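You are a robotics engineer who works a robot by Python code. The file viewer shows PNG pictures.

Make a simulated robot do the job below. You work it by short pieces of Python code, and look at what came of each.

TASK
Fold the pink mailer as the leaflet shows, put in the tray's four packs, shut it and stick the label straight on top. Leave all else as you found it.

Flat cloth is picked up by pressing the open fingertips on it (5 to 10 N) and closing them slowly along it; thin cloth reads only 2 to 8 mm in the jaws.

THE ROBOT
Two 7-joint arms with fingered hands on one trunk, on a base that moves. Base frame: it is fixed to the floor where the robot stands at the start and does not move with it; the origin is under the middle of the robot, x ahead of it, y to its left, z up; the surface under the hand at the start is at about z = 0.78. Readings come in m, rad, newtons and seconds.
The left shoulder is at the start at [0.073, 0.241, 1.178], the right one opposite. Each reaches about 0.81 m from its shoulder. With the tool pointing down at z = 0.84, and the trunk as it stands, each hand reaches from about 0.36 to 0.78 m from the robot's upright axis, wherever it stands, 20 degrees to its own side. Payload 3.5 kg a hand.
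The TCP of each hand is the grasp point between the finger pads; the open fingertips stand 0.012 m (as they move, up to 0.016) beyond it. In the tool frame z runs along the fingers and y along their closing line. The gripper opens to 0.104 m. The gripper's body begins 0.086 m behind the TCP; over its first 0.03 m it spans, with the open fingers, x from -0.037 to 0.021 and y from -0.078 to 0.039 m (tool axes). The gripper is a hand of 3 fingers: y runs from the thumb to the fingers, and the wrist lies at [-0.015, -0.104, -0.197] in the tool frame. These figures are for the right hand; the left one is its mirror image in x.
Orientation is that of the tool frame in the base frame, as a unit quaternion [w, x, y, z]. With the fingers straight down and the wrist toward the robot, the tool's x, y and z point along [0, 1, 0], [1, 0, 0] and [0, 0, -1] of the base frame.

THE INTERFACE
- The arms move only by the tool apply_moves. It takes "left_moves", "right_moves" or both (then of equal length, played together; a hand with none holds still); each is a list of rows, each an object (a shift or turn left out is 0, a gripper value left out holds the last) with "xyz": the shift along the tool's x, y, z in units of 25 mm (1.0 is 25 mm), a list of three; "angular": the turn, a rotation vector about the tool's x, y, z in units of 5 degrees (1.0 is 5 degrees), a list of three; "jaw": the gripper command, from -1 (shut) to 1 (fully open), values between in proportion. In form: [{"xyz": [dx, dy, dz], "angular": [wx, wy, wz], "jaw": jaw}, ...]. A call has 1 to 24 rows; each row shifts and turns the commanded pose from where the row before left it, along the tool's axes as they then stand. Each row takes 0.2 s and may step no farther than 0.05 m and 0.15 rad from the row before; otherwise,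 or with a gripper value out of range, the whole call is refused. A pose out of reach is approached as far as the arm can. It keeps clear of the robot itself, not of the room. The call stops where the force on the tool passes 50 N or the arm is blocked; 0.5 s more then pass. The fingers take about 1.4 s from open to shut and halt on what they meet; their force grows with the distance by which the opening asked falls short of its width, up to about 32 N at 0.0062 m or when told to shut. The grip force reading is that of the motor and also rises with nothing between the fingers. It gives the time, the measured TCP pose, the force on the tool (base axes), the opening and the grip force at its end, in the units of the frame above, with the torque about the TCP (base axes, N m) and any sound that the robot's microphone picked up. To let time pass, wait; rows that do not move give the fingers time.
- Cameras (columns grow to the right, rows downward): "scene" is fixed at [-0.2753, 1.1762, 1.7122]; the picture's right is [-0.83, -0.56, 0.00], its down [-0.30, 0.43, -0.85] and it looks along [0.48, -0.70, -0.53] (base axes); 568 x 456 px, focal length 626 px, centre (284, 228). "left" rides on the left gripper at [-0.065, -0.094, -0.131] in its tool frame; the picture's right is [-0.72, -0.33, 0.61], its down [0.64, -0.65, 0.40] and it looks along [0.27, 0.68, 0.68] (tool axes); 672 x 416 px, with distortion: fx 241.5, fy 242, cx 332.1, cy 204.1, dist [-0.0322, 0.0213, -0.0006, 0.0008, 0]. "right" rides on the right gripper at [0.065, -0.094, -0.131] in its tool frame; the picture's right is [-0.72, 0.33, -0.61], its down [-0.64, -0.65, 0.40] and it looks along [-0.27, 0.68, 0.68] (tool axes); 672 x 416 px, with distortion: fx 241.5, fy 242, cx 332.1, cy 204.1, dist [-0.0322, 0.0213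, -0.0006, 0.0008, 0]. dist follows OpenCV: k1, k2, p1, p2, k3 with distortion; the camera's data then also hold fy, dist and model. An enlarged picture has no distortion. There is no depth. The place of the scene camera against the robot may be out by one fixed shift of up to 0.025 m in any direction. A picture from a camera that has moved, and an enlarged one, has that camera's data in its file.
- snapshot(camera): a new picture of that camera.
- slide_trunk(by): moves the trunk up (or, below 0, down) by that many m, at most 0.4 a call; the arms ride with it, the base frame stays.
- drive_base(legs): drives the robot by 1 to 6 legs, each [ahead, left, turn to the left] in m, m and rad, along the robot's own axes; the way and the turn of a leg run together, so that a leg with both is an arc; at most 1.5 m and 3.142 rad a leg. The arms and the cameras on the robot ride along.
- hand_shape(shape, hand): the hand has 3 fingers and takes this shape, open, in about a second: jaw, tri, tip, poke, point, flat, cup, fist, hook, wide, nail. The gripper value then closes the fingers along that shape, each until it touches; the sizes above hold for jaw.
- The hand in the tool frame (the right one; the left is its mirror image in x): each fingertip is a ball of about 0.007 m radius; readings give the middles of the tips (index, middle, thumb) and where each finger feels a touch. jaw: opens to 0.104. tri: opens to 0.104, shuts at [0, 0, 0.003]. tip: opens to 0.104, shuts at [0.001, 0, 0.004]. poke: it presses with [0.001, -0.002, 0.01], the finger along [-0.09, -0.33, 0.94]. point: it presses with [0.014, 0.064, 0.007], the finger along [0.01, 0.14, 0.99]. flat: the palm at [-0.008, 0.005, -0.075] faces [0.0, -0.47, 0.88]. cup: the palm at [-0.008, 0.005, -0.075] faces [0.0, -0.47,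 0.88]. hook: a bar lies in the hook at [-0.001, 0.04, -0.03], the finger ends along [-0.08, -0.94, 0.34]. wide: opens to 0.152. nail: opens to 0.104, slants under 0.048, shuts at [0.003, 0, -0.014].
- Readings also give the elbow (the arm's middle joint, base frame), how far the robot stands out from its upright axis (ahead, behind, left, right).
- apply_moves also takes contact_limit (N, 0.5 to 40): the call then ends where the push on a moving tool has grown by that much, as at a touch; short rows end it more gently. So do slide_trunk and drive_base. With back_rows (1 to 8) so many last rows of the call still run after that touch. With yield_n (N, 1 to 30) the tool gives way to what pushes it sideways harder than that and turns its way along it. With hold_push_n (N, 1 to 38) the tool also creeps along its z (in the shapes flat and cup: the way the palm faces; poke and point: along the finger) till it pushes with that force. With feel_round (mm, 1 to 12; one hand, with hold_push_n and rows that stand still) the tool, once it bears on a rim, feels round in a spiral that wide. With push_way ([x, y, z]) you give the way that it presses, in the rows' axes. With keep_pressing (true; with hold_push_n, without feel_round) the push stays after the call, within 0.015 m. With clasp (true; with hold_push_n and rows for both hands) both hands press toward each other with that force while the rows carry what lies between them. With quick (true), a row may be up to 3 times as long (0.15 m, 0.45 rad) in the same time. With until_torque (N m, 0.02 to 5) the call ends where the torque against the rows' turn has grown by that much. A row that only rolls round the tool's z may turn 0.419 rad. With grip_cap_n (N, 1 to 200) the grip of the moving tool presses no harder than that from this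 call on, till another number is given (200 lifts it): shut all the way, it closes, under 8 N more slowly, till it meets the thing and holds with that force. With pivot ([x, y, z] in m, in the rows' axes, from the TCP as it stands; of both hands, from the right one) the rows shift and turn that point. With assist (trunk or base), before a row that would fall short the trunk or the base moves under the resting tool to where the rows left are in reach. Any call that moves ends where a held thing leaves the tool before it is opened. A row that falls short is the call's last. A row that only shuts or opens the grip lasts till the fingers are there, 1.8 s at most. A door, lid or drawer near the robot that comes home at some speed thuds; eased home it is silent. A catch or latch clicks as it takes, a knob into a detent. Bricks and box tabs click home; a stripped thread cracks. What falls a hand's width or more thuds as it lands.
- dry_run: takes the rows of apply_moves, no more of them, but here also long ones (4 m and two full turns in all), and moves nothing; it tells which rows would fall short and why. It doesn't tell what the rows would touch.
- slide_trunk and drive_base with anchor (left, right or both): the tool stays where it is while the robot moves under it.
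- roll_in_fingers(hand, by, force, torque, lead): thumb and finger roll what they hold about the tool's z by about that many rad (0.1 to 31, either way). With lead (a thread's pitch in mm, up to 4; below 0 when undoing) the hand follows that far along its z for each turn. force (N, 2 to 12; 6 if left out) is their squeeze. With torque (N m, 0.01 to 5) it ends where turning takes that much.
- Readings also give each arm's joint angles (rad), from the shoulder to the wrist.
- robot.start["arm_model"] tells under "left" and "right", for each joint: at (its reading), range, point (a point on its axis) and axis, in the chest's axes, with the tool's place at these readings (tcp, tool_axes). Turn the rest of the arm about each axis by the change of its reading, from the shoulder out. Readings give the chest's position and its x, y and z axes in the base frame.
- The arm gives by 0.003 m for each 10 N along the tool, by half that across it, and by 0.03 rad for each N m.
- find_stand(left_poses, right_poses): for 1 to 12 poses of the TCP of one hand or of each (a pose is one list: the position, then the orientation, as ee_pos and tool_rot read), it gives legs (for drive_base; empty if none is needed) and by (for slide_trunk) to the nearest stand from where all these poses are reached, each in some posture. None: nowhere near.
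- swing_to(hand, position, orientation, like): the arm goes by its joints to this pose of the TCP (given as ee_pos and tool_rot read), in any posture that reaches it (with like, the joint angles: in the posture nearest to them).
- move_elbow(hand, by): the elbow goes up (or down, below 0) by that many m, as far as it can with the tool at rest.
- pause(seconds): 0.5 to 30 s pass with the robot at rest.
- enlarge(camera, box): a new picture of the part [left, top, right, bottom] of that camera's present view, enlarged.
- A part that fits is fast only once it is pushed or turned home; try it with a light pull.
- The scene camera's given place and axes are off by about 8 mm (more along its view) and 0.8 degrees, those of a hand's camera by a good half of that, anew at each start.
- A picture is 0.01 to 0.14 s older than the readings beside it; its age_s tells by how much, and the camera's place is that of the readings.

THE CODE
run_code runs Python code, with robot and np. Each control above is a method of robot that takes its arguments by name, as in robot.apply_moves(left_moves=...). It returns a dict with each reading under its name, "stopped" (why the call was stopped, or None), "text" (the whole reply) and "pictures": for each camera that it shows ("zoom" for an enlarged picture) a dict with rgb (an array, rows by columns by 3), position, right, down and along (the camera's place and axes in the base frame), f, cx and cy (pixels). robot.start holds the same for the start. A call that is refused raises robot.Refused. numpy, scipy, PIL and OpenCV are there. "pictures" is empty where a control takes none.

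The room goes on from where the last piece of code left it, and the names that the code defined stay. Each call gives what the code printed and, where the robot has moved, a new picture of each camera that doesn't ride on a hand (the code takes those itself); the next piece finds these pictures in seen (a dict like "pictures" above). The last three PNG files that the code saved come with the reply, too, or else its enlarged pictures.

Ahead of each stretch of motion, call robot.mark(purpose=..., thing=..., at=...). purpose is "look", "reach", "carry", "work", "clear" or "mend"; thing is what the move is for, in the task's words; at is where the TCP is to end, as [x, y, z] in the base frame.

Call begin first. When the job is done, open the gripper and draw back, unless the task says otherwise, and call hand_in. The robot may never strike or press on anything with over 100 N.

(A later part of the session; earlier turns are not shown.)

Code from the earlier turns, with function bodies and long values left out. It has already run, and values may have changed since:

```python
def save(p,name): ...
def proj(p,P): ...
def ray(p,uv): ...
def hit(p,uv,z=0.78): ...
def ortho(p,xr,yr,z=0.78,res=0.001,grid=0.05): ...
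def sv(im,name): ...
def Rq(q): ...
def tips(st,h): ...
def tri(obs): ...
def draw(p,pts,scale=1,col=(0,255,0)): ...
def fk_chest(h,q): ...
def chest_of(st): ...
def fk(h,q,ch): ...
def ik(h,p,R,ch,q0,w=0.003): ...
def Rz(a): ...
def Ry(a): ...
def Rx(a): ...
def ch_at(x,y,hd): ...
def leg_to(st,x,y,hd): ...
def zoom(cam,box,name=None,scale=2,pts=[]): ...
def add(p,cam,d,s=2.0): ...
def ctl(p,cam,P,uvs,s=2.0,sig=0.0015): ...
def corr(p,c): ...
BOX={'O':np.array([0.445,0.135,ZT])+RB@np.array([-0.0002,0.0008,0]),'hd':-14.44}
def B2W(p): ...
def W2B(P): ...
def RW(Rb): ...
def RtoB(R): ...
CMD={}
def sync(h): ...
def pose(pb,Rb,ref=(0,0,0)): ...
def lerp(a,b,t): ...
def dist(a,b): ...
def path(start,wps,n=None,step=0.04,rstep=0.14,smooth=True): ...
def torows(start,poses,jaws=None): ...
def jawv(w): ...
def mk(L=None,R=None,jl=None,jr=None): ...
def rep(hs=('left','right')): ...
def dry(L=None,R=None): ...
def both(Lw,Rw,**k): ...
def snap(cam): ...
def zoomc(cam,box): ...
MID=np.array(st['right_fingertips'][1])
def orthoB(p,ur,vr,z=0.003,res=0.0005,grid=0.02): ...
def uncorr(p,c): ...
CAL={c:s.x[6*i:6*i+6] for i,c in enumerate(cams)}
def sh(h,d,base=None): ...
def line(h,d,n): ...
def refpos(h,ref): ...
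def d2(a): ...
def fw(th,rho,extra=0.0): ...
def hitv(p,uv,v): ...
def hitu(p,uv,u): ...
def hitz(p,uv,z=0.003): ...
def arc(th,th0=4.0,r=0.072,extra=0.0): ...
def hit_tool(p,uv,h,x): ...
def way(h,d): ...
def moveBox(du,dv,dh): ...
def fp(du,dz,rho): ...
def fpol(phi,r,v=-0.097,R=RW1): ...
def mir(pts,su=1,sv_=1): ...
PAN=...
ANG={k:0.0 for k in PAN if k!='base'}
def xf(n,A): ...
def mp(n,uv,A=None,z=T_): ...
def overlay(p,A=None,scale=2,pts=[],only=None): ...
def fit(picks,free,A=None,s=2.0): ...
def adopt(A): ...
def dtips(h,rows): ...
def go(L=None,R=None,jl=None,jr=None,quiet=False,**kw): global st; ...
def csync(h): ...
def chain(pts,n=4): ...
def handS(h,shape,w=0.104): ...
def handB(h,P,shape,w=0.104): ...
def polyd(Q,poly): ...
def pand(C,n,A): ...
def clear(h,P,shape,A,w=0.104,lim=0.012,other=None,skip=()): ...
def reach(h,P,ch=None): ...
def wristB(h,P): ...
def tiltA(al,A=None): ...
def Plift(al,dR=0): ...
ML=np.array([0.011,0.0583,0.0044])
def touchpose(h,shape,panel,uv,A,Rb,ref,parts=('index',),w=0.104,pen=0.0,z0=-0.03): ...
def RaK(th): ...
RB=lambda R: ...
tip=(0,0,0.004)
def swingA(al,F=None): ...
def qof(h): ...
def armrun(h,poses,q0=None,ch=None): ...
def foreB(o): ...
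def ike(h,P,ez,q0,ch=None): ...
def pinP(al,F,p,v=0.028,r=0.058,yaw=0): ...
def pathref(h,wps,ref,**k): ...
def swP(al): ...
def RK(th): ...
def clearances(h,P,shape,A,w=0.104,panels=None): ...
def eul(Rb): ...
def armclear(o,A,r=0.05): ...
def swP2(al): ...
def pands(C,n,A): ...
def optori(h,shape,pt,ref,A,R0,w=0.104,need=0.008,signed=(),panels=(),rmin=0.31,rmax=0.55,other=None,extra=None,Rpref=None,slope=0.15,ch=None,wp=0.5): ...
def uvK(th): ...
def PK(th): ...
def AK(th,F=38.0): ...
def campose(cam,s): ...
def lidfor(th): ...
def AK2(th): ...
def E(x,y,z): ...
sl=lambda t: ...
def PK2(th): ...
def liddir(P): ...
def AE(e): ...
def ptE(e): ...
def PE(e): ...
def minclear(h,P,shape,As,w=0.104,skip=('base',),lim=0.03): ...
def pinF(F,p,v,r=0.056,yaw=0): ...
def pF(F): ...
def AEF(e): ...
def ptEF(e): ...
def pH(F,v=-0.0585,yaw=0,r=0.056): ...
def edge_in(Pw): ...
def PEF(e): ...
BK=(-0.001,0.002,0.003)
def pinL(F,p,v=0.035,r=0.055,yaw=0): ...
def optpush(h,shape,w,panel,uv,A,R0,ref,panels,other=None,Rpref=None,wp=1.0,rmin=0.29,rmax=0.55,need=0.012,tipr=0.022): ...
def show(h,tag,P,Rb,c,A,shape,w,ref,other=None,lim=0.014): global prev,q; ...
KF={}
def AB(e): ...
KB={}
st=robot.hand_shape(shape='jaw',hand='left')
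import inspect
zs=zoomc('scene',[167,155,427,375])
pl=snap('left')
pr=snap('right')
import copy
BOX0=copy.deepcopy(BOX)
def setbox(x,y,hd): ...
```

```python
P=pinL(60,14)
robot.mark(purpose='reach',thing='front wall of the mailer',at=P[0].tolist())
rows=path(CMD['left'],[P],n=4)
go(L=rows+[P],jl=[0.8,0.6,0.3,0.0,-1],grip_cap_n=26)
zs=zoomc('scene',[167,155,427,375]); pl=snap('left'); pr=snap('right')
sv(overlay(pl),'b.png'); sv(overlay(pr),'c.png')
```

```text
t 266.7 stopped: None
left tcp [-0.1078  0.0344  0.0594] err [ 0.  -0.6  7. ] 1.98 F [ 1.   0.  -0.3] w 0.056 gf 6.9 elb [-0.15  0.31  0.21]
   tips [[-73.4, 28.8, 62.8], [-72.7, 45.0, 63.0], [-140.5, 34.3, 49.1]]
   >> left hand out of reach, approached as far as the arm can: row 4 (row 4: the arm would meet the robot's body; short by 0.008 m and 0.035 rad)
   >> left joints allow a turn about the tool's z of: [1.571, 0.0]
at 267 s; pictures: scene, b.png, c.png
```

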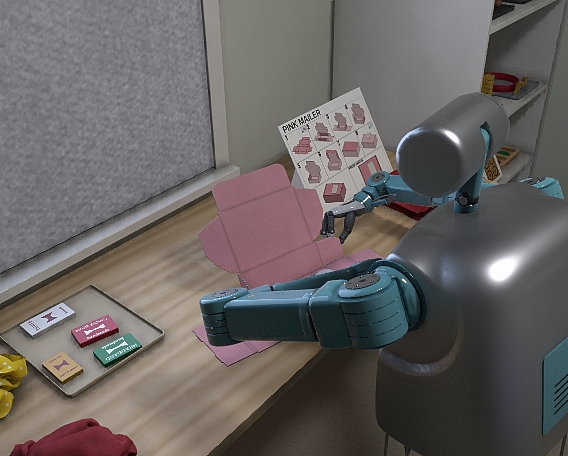

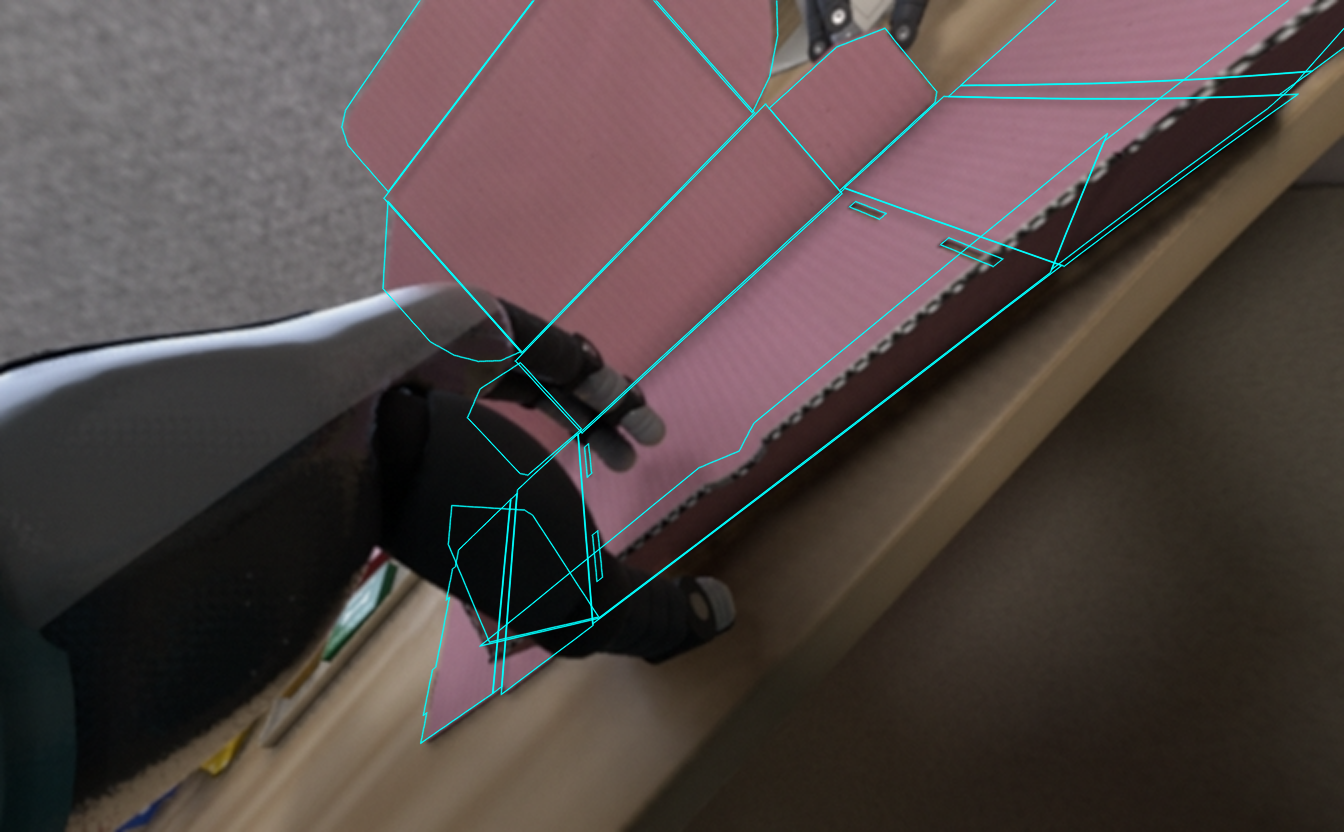

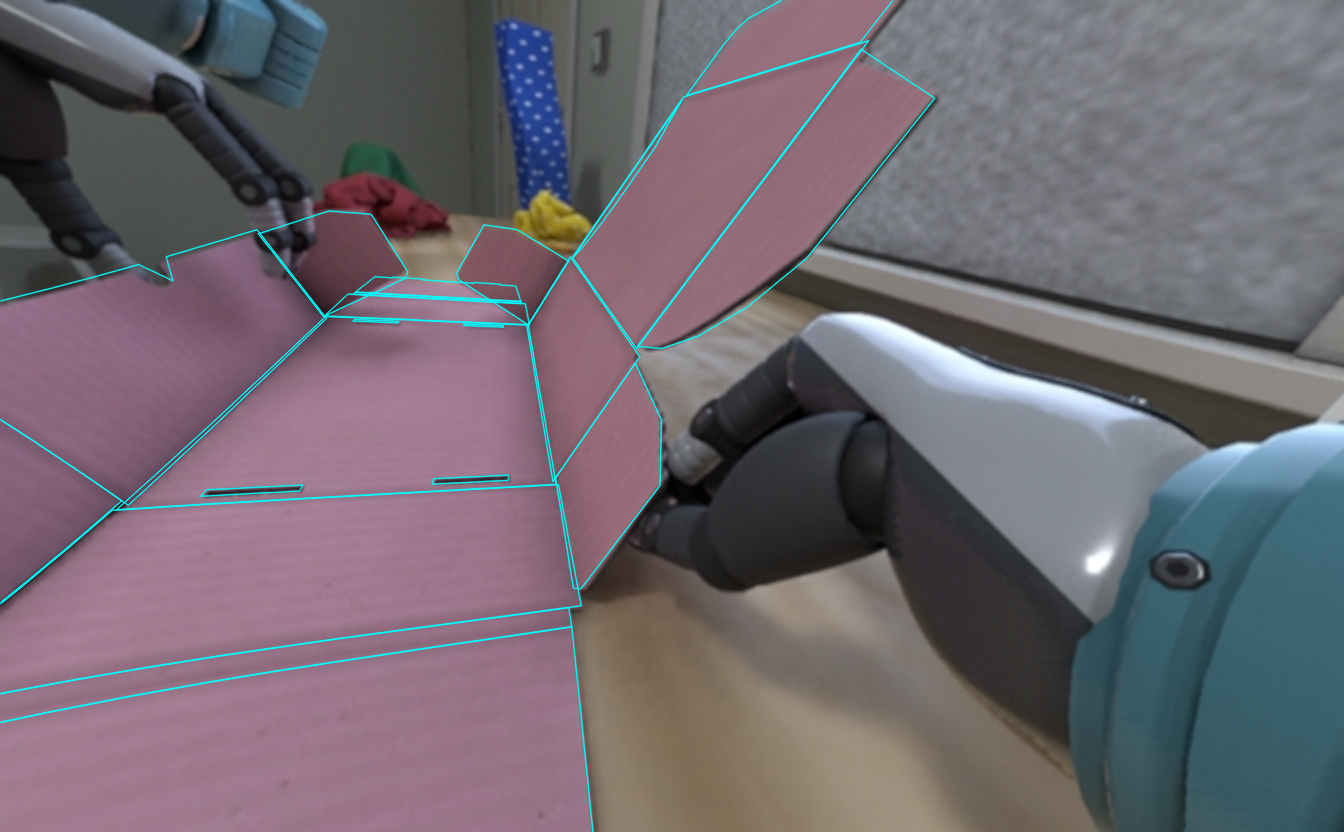

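```python
print(CAL)
def ok(L=None,R=None):
    a,_=mk(L,R); r=robot.dry_run(**a); t=r['text']
    ls=[l for l in t.split('\n') if 'fingertips' not in l]
    return ' | '.join(ls)[:260]
def both(F,p,v,yaw=0,box=(0.334,0.164,-20.5),p2=None):
    P1=pinL(F,p,v,yaw=yaw); setbox(*box); P2=pinL(88,p if p2 is None else p2,v,yaw=yaw); BOX.update(copy.deepcopy(BOX0)); return P1,P2
for p,p2,v in[(14,0,0.035),(8,0,0.035),(4,-4,0.035),(0,-5,0.035),(8,0,0.06),(8,0,0.025),(0,-10,0.035)]:
    P1,P2=both(61,p,v,p2=p2)
    print(p,p2,v,'\n  ',ok([P1]),'\n  ',ok([P1,P2]))
```

```text
{'left': array([ 0.0043, -0.0003,  0.0057,  0.0029, -0.0019, -0.005 ]), 'right': array([-0.002 , -0.0054, -0.0071, -0.0002,  0.0079, -0.0154]), 'scene': array([ 0.0048,  0.0003, -0.0141,  0.0072, -0.0009,  0.0143])}
14 0 0.035 
   left hand would fall short: row 1 (row 1: the arm would meet the robot's body; short by 0.007 m and 0.035 rad; the last pose is in reach with the trunk moved by 0.05 m; with assist the robot looks for a place from which the rows are in reach) 
   left hand would fall short: row 1 (row 1: the arm would meet the robot's body; short by 0.007 m and 0.035 rad; another posture of the arm reaches the last pose; with assist the robot looks for a place from which the rows are in reach)
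8 0 0.035 
   every row is in reach 
   every row is in reach
4 -4 0.035 
   every row is in reach 
   every row is in reach
0 -5 0.035 
   every row is in reach 
   every row is in reach
8 0 0.06 
   every row is in reach 
   every row is in reach
8 0 0.025 
   every row is in reach 
   every row is in reach
0 -10 0.035 
   every row is in reach 
   every row is in reach
at 267 s; pictures: scene
```

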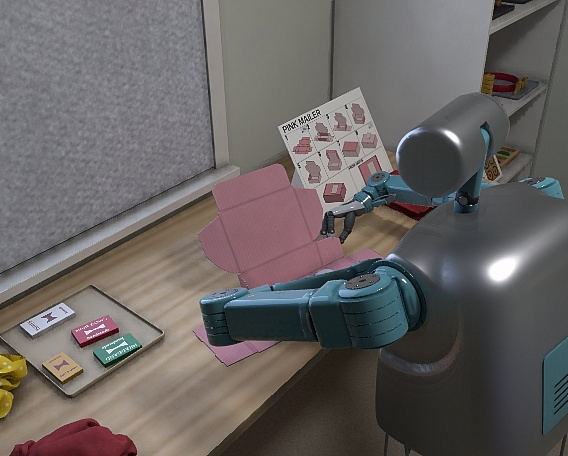

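```python
P=pinL(61,7)
rows=path(CMD['left'],[P],n=2)
go(L=rows+[P],jl=[-0.1,-0.4,-1],grip_cap_n=26)
pl=snap('left'); pr=snap('right')
sv(overlay(pl),'b.png'); sv(overlay(pr),'c.png')
```

```text
t 269.3 stopped: None
left tcp [-0.1062  0.0337  0.0525] err [ 0.4 -1.3 -0.5] 0.18 F [ 0.5 -0.7  0.9] w 0.0013 gf 26.0 elb [-0.16  0.32  0.21]
   tips [[-101.1, 28.3, 48.8], [-100.8, 44.9, 49.0], [-116.7, 33.5, 48.0]]
   >> left_touch: [[-0.0058, 0.001, 0.0061], [0.011, 0.001, 0.0066], [0.0002, -0.0083, -0.0059]]
   >> left joints allow a turn about the tool's z of: [1.571, -0.873]
at 270 s; pictures: scene, b.png, c.png
```

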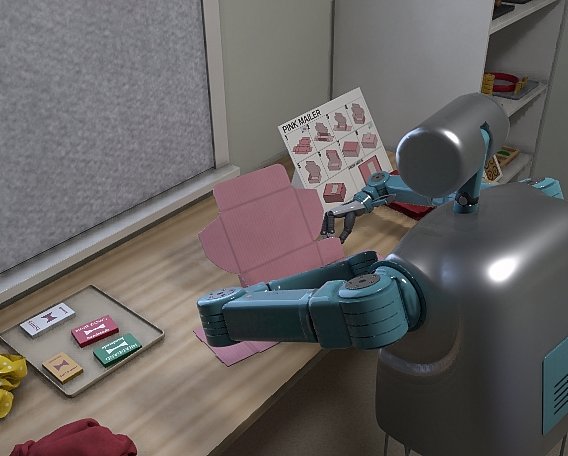

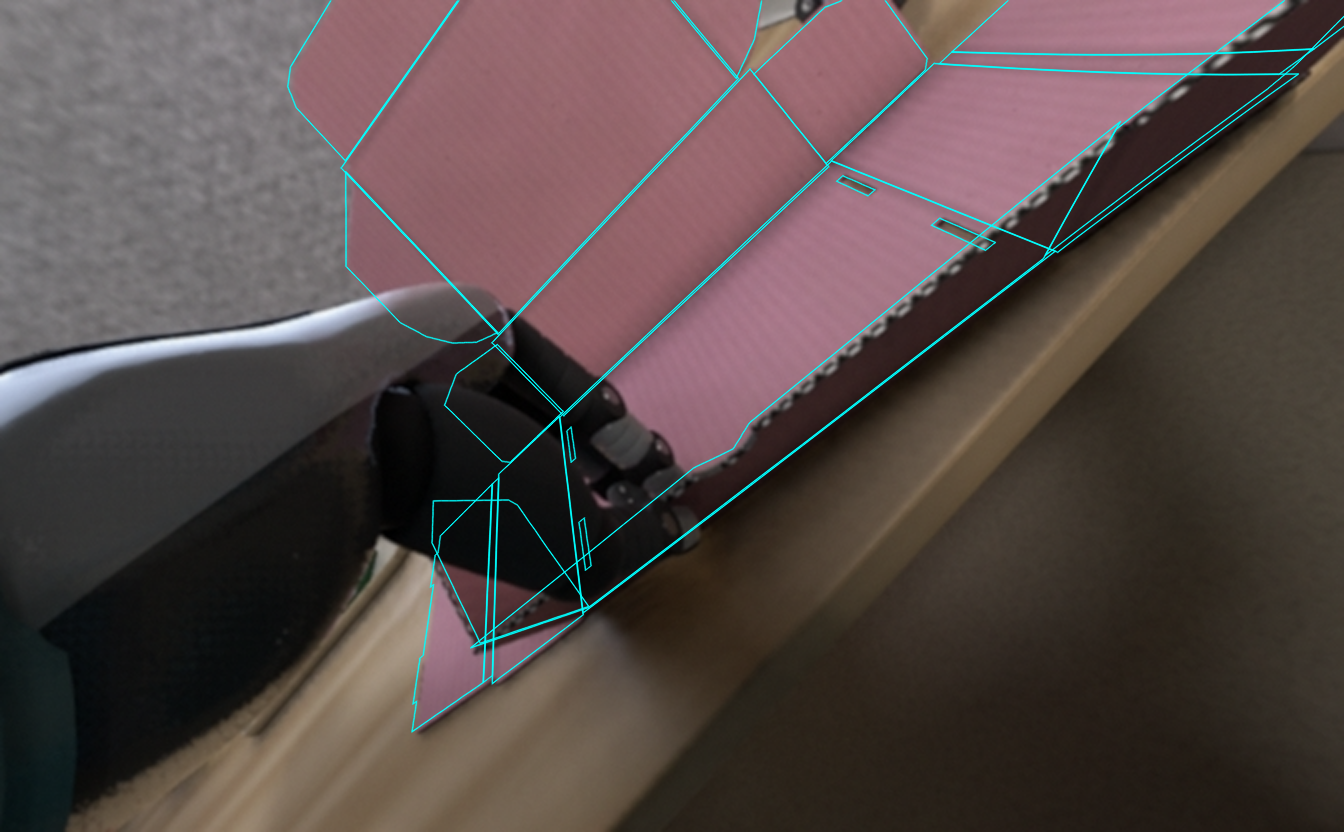

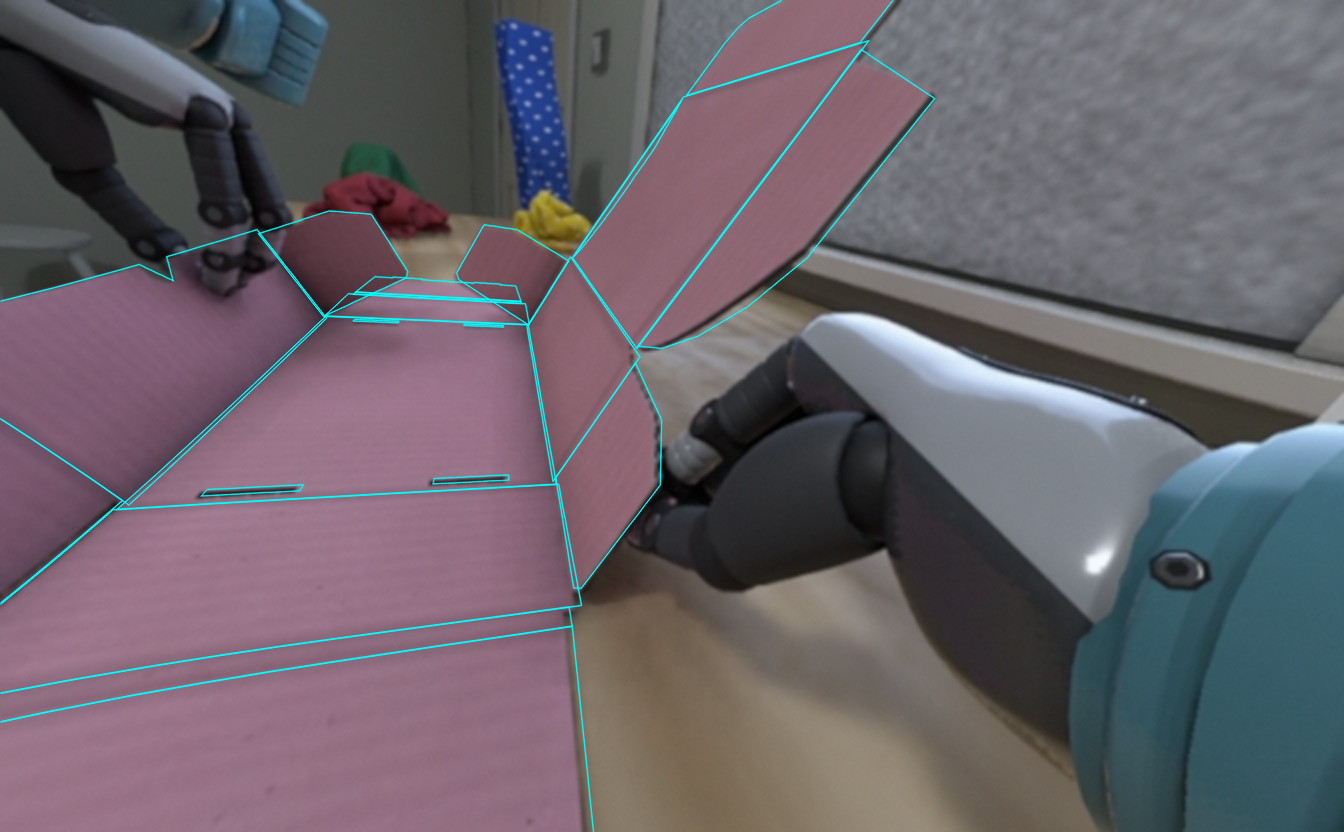

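```python
setbox(0.334,0.164,-20.5)
P=pinL(77,-8)
rows=path(CMD['left'],[P],n=4)
print(ok(rows+[pinL(90,-8)]))
robot.mark(purpose='carry',thing='mailer',at=P[0].tolist())
go(L=rows)
ANG['F']=77
zs=zoomc('scene',[167,155,427,375]); pl=snap('left'); pr=snap('right')
sv(overlay(zs),'a.png');sv(overlay(pl),'b.png'); sv(overlay(pr),'c.png')
```

```text
every row is in reach
t 270.9 stopped: None
left tcp [-0.0906  0.034   0.0595] err [ 0.8 -1.   1. ] 0.28 F [0.6 0.4 3.1] w 0.0001 gf 25.9 elb [-0.15  0.33  0.23]
   tips [[-88.2, 28.1, 54.6], [-86.6, 45.0, 56.8], [-99.8, 34.4, 58.5]]
   >> left_touch: [[-0.006, -0.001, 0.0057], [0.0134, -0.0003, 0.0063], [-0.0002, -0.0063, -0.002]]
   >> left joints allow a turn about the tool's z of: [4.363, -1.222]
at 271 s; pictures: scene, a.png, b.png, c.png
```

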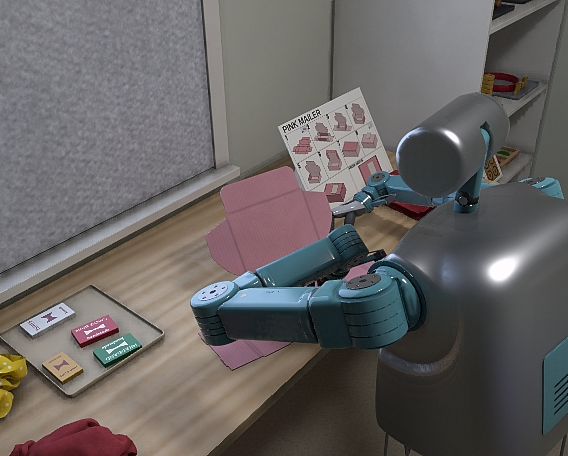

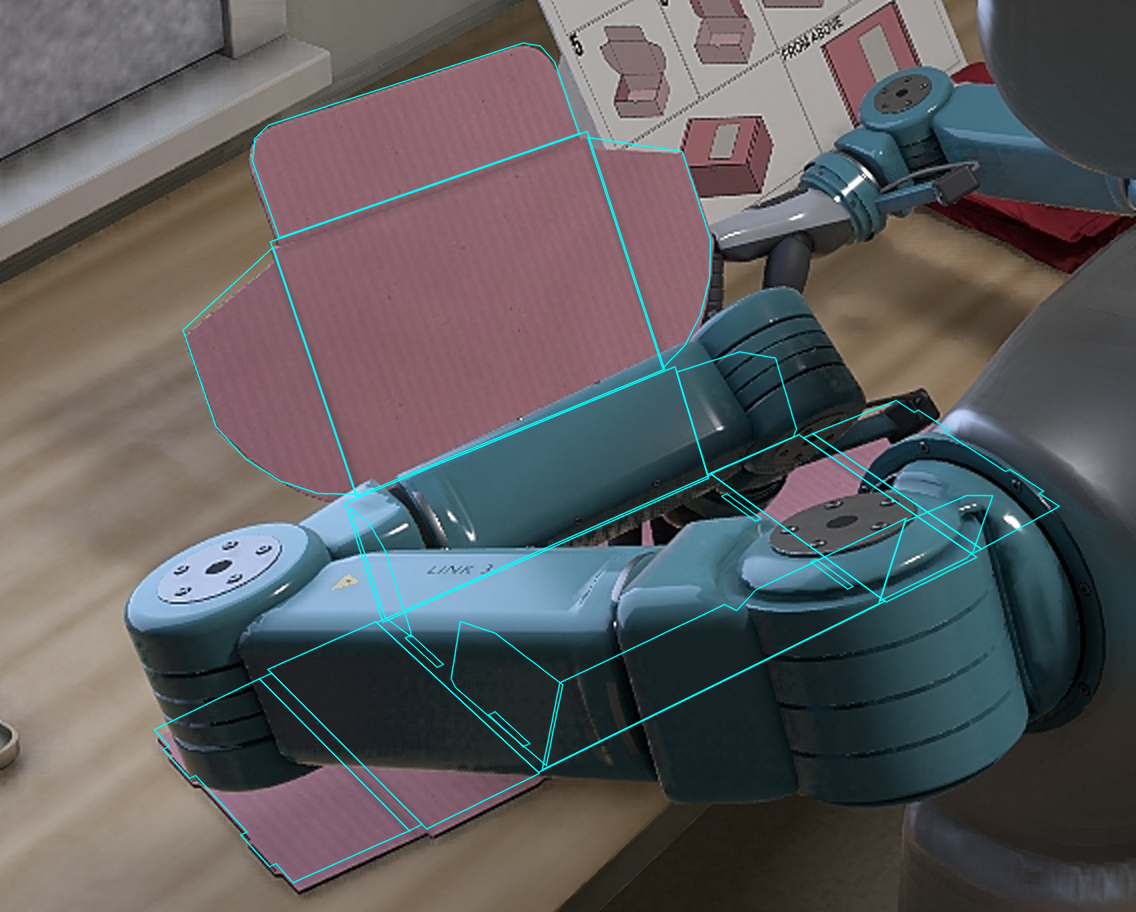

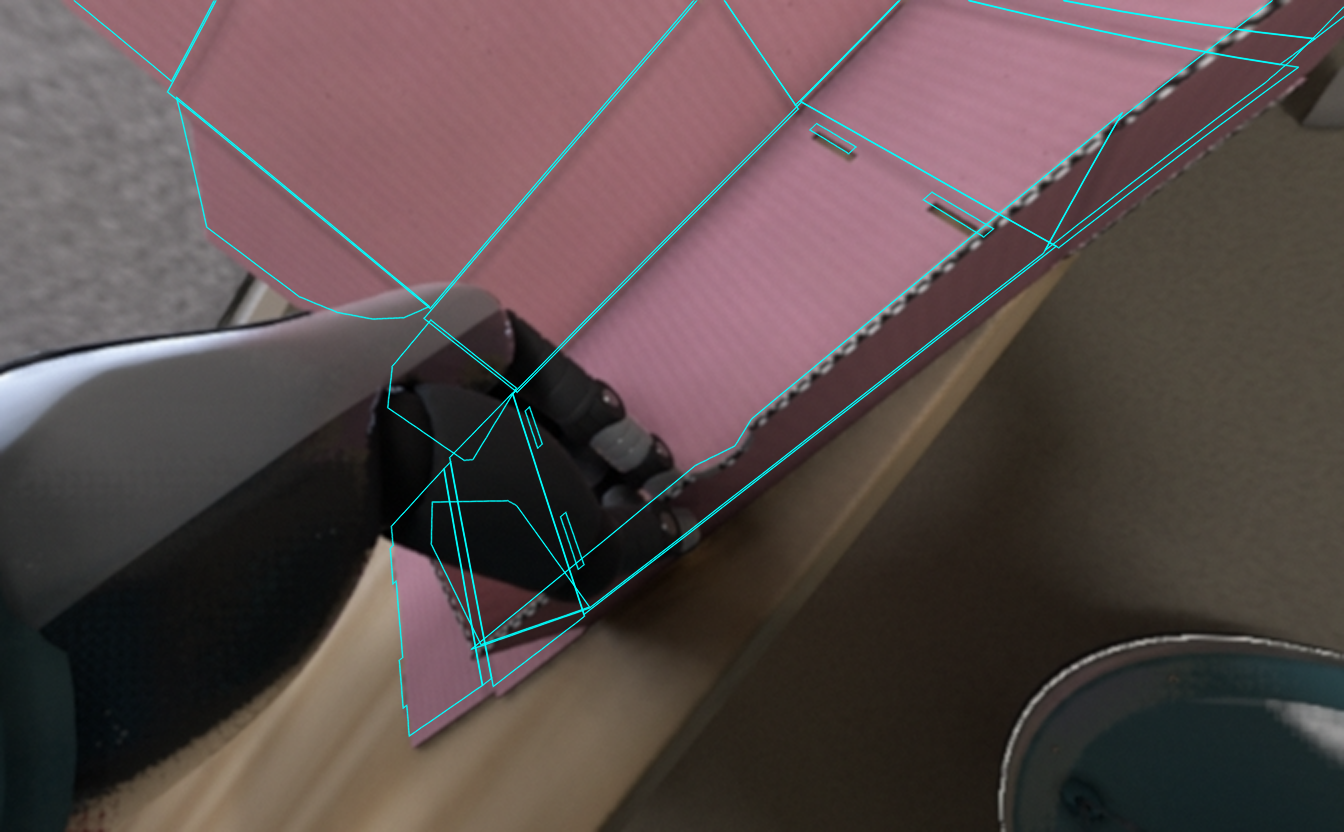

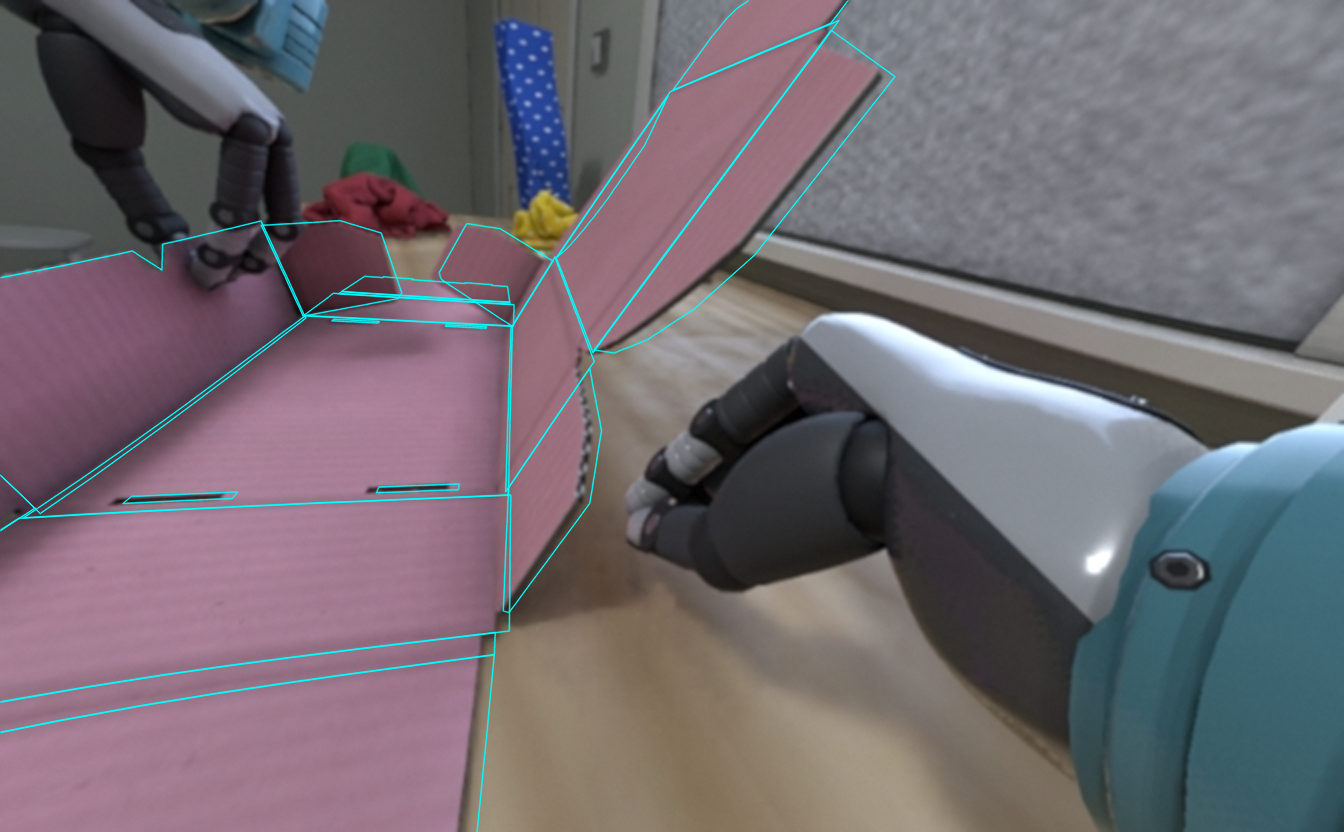

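```python
moveBox(-0.003,0,0)
c=CMD['left']; rows=[c]*4+line('left',(0.0085,0,0.0008),3); rows+=[rows[-1]]*2
robot.mark(purpose='work',thing='front wall of the mailer',at=rows[-1][0].tolist())
go(L=rows,hold_push_n=18,keep_pressing=True,push_way=way('left',(0,0,-1)))
ANG['F']=90
zs=zoomc('scene',[167,155,427,375]); pl=snap('left'); pr=snap('right')
sv(overlay(zs),'a.png');sv(overlay(pl),'b.png'); sv(overlay(pr),'c.png')
```

```text
t 273.0 stopped: None
left tcp [-0.0804  0.0333  0.0581] err [-0.6 -1.7 -1.2] 0.28 F [-1.9  2.5 17.2] w 0.0001 gf 26.2 elb [-0.15  0.33  0.22]
   tips [[-79.5, 27.6, 54.7], [-78.8, 42.6, 56.3], [-89.8, 33.2, 55.8]]
   >> left_mean force: [-1.69, 3.11, 17.53]
   >> left_still pressing with: 18
   >> left_touch: [[-0.006, -0.0032, 0.0035], [0.0097, -0.0027, 0.0012], [0.0005, -0.0063, 0.0005]]
   >> right_mean force: [-0.3, -0.32, -0.03]
   >> left joints allow a turn about the tool's z of: [4.363, -1.396]
at 273 s; pictures: scene, a.png, b.png, c.png
```

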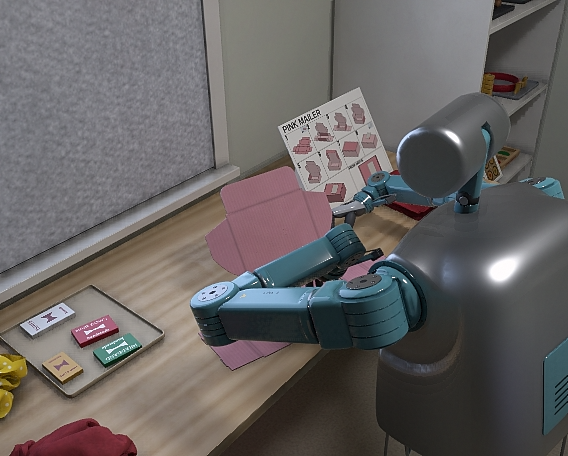

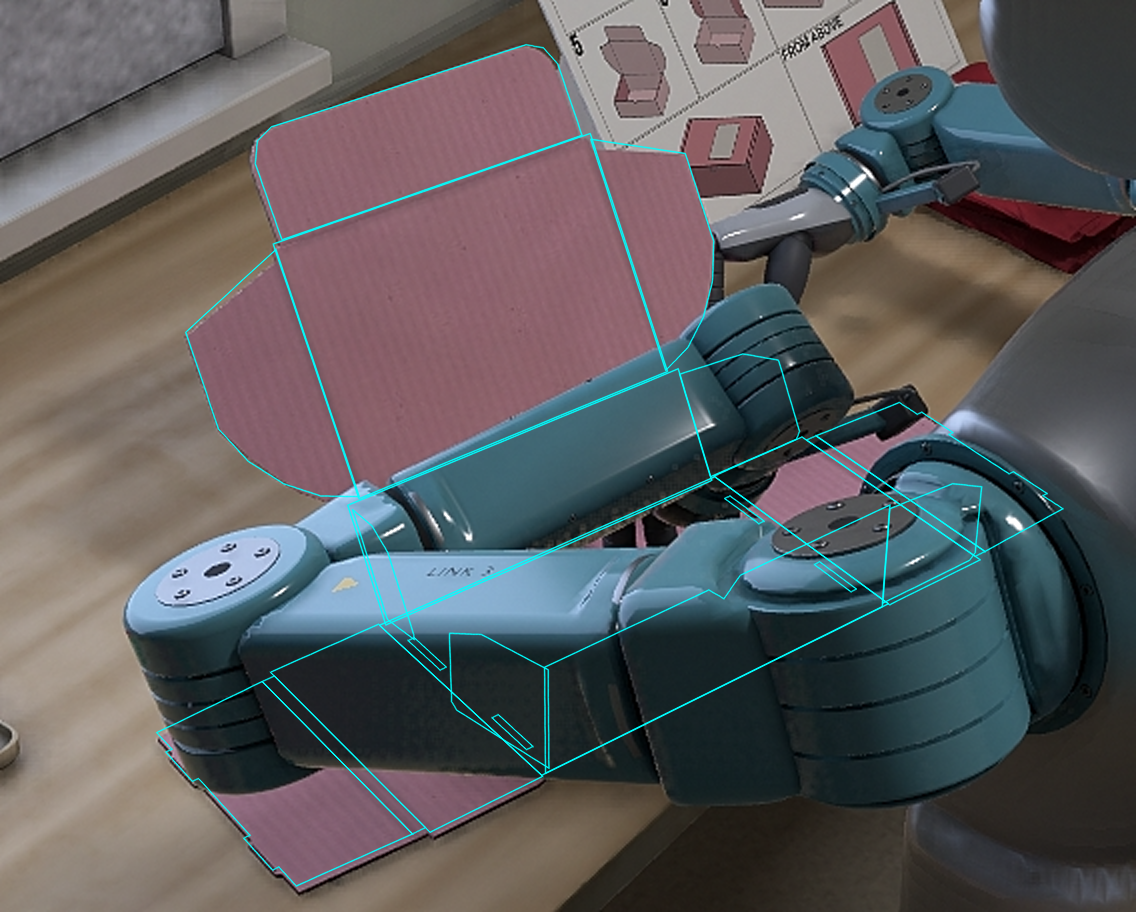

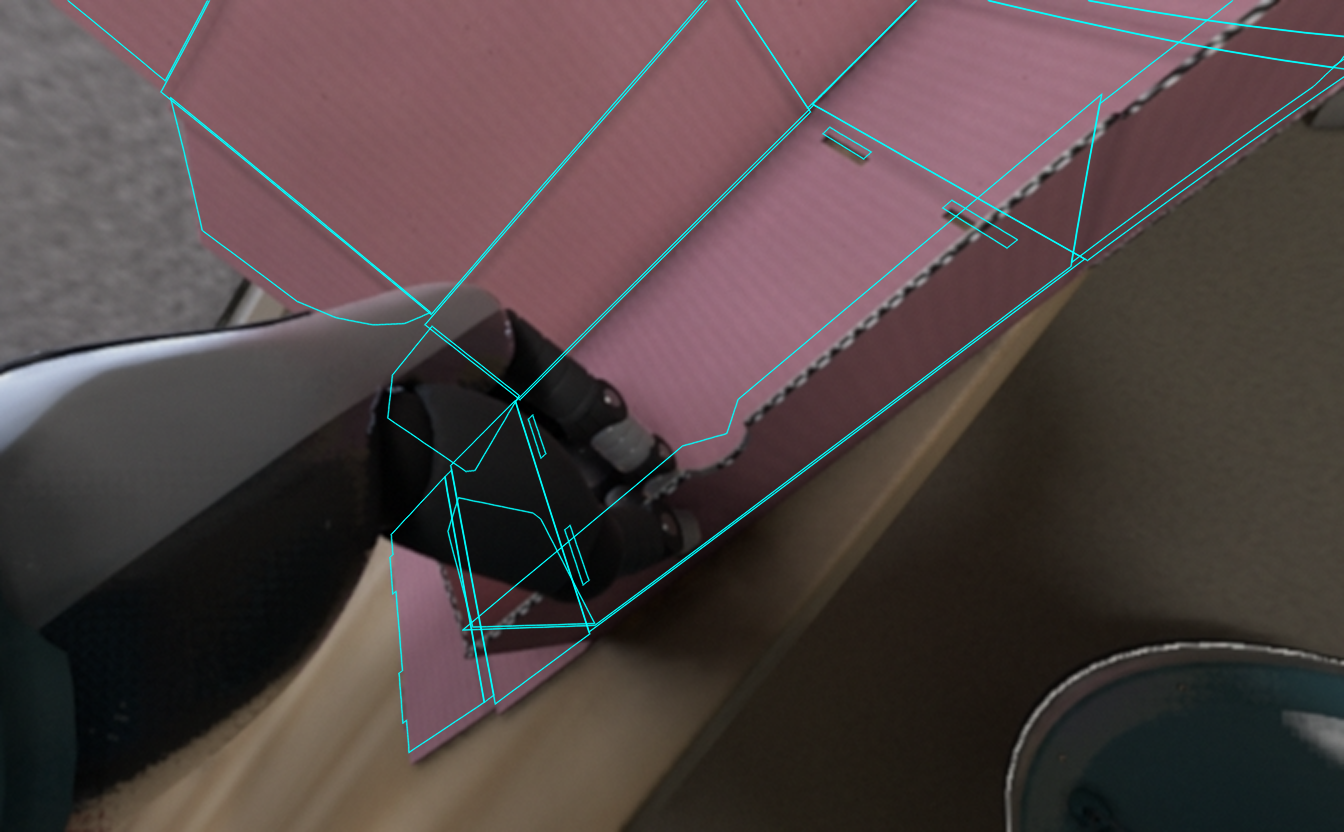

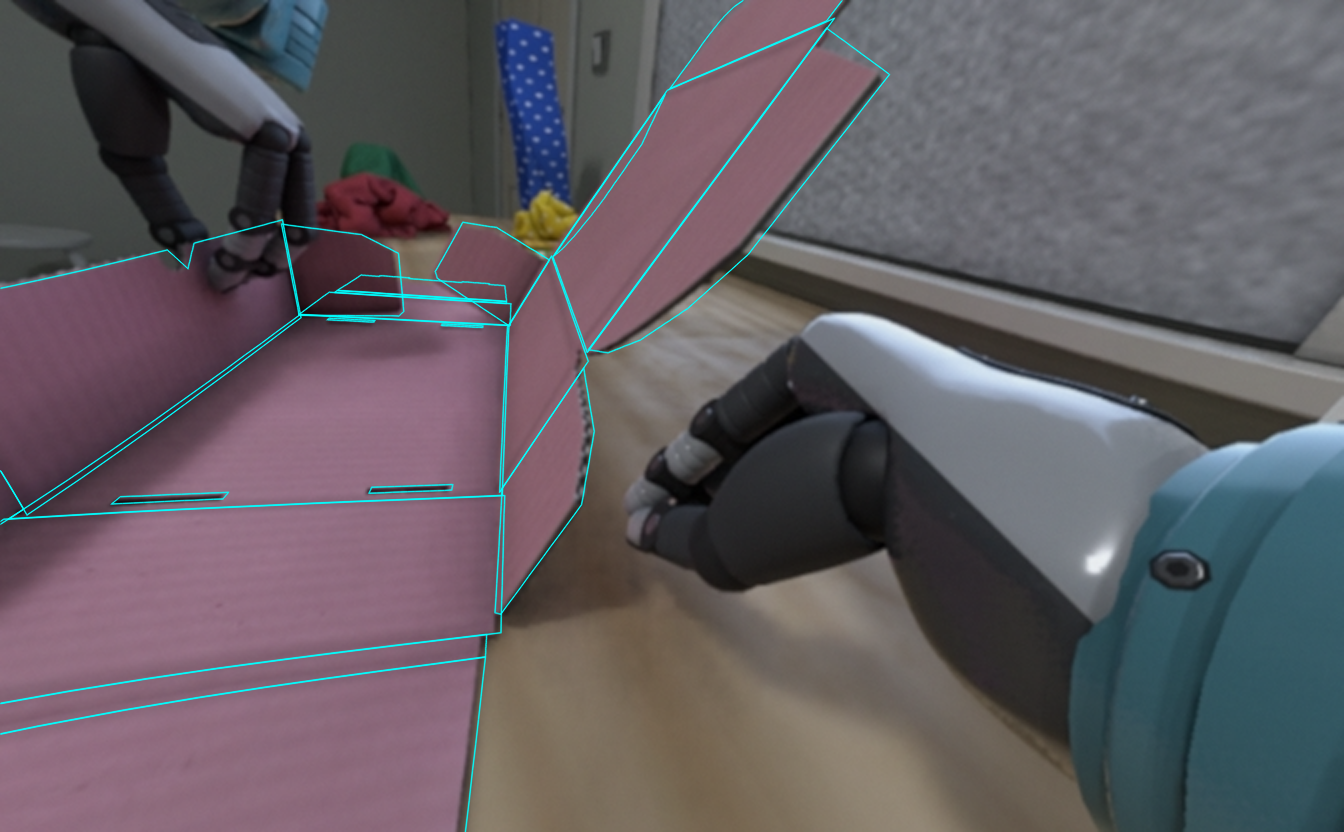

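```python
print([ (n,np.round(PAN[n][3],4).tolist()) for n in('lid','dR','tuck')])
picks=[(pr,'oR',(0.0805,-0.197),(499,632)),(pr,'eKR',(0.1337,-0.1945),(576,497)),(pr,'eKR',(0.1462,-0.17),(580,432)),
 (pr,'base',(0.0275,-0.1168),(369,490)),(pr,'base',(-0.0565,-0.1168),(114,501)),
 (zs,'iL',(-0.073,0.2737),(300,888)),(pr,'F',(-0.1522,0.011),(190,241)),(pr,'F',(-0.1522,0.121),(278,221)),
 (pl,'base',(0.0795,-0.1215),(806,110)),(pl,'iL',(-0.073,0.2737),(413,760))]
A=fit(picks,['du','dv','dh','F','K'])
A['dR']=3.5; A['lid']+=ANG['K']-A['K']; adopt(A); print(BOX,{k:round(float(v),1) for k,v in ANG.items()})
print('overhang',edge_in(B2W((-0.073,-0.2737,0))),edge_in(B2W((-0.0805,-0.197,0))),edge_in(B2W((-0.0795,-0.1245,0))))
OL=handB('left',CMD['left'],'jaw',0.003)
q=qof('right'); prev=None
KB2={}
Rp=RB(CMD['right'][1])
for e in[0,30,60,90,120,145,162]:
    A=AB(e); R0=KB[e][1]
    P,Rb,c=optpush('right','jaw',0.0,'eKR',(0.112,-0.176),A,R0,BK,['K','lid','dR','F','eFR','oR','iR','base'],other=OL,Rpref=Rp,wp=1.0)
    KB2[e]=(P,Rb); Rp=Rb; show('right',e,P,Rb,c,A,'jaw',0.0,BK,other=OL)
```

```text
[('lid', [[0.154, -0.113], [0.3085, -0.113], [0.3085, 0.113], [0.154, 0.113]]), ('dR', [[0.155, -0.112], [0.163, -0.133], [0.177, -0.151], [0.196, -0.166], [0.219, -0.176], [0.277, -0.176], [0.305, -0.112]]), ('tuck', [[0.309, -0.107], [0.355, -0.107], [0.367, -0.101], [0.372, -0.09], [0.372, 0.09], [0.367, 0.101], [0.355, 0.107], [0.309, 0.107]])]
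{'du': np.float64(-2.3), 'dv': np.float64(-0.2), 'dh': np.float64(0.4), 'F': np.float64(90.7), 'K': np.float64(63.3)} res mm [-0.5  0.2 -1.3  1.4  1.3 -1.5  1.5  0.1  0.5  0.2  0.9  1.1 -0.3  1.6  0.3 -1.4  2.9  0.4 -1.9 -0.1]
{'O': array([0.329 , 0.1656, 0.78  ]), 'hd': np.float64(-20.123690503382836)} {'F': 90.7, 'K': 63.3, 'lid': -4.5, 'tuck': -1.6, 'eFL': 79.3, 'eKL': 74.0, 'dL': -15.5, 'oL': 0.0, 'bL': 0.0, 'iL': 0.0, 'eFR': 0.0, 'eKR': 0.9, 'dR': 3.5, 'oR': 0.0, 'bR': 0.0, 'iR': 0.0}
overhang -0.03398466685980001 -0.021147272438610927 -0.001205548646789665
0 [38. 23. 56.] 0.0 [ 0.11  -0.176  0.022] [ 0.144 -0.377  0.121] 0.55 m 0.45 j4 [(0, 'thumb', 'eKR'), (3, 'index', 'eKR'), (10, 'middle', 'table'), (11, 'thumb', 'table')] (0.071, 'table')
30 [39. 23. 55.] 0.0 [ 0.082 -0.176  0.037] [ 0.112 -0.378  0.135] 0.516 m 0.44 j4 [(0, 'index', 'eKR'), (7, 'thumb', 'eKR')] (0.085, 'table')
60 [43. 19. 52.] 0.02 [ 0.059 -0.162  0.049] [ 0.074 -0.371  0.136] 0.48 m 0.39 j4 [(0, 'index', 'eKR'), (11, 'thumb', 'eKR'), (12, 'middle', 'eKR')] (0.086, 'table')
90 [45. 13. 53.] 0.03 [ 0.046 -0.134  0.057] [ 0.038 -0.347  0.136] 0.444 m 0.39 j4 [(0, 'index', 'eKR'), (5, 'middle', 'eKR'), (12, 'thumb', 'eKR')] (0.086, 'table')
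120 [45.  4. 55.] 0.04 [ 0.049 -0.104  0.058] [ 0.015 -0.315  0.135] 0.419 m 0.46 j4 [(0, 'middle', 'eKR'), (3, 'index', 'eKR'), (11, 'thumb', 'eKR')] (0.085, 'table')
145 [40. -1. 57.] 0.03 [ 0.06  -0.084  0.054] [ 0.012 -0.285  0.146] 0.41 m 0.65 j4 [(0, 'middle', 'eKR'), (8, 'index', 'eKR'), (13, 'thumb', 'eKR')] (0.094, 'iR')
162 [35. -5. 58.] 0.03 [ 0.071 -0.072  0.047] [ 0.01  -0.264  0.153] 0.405 m 0.71 j3 [(0, 'middle', 'eKR'), (11, 'index', 'eKR'), (12, 'thumb', 'eKR')] (0.098, 'eFR')
at 273 s; pictures: none, as the robot has not moved
```

```python
KB2={}; Rp=RB(CMD['right'][1]); q=qof('right'); prev=None
def AB(e): return dict(ANG,eKR=e,K=float(np.interp(e,[0,30,90,160],[63,65,63,56])))
for e in[0,30,60,90,120,145,162]:
    A=AB(e); R0=KB[e][1]
    P,Rb,c=optpush('right','jaw',0.0,'eKR',(0.116,-0.176),A,R0,BK,['K','lid','dR','F','eFR','oR','iR','base'],other=OL,Rpref=Rp,wp=1.0)
    KB2[e]=(P,Rb); Rp=Rb
rows=pathref('right',[KB2[e][0] for e in[0,30,60,90,120,145]],BK,step=0.018)
print(len(rows),ok(R=rows))
robot.mark(purpose='work',thing='back-right ear of the mailer',at=rows[-1][0].tolist())
go(R=rows)
ANG['eKR']=145; ANG['K']=58
pl=snap('left'); pr=snap('right'); zs=zoomc('scene',[167,155,427,375])
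sv(overlay(zs),'a.png');sv(overlay(pl),'b.png'); sv(overlay(pr),'c.png'); rep(('left',))
```

```text
10 every row is in reach
t 276.2 stopped: None
right tcp [ 0.0584 -0.0873  0.0568] err [-0.3 -0.9 -1.5] 0.23 F [-0.  -1.4  0.8] w 0.0 gf 10.0 elb [-0.18 -0.48  0.2 ]
   tips [[55.8, -80.9, 56.8], [68.5, -89.6, 51.4], [56.2, -89.3, 52.3]]
   >> left_still pressing with: 18
   >> left_touch: [[-0.0056, -0.0025, 0.0031], [0.0105, -0.0032, 0.002], [-0.0005, -0.0057, 0.0013]]
   >> right_touch: [-, [-0.0161, 0.0194, 0.0002], -]
   >> right joints allow a turn about the tool's z of: [0.175, -2.618]
t 276.2 stopped: None
left tcp [-0.0778  0.0341  0.0581] err [-0.5 -1.6  6.6] 0.24 F [-1.9  2.5 17.2] w 0.0001 gf 25.7 elb [-0.14  0.33  0.22]
   tips [[-76.9, 28.4, 54.7], [-76.0, 43.4, 56.3], [-87.1, 34.5, 57.1]]
   >> left_still pressing with: 18
   >> left_touch: [[-0.0056, -0.0025, 0.0031], [0.0105, -0.0032, 0.002], [-0.0005, -0.0057, 0.0013]]
   >> right_touch: [-, [-0.0161, 0.0194, 0.0002], -]
   >> right joints allow a turn about the tool's z of: [0.175, -2.618]
at 276 s; pictures: scene, a.png, b.png, c.png
```

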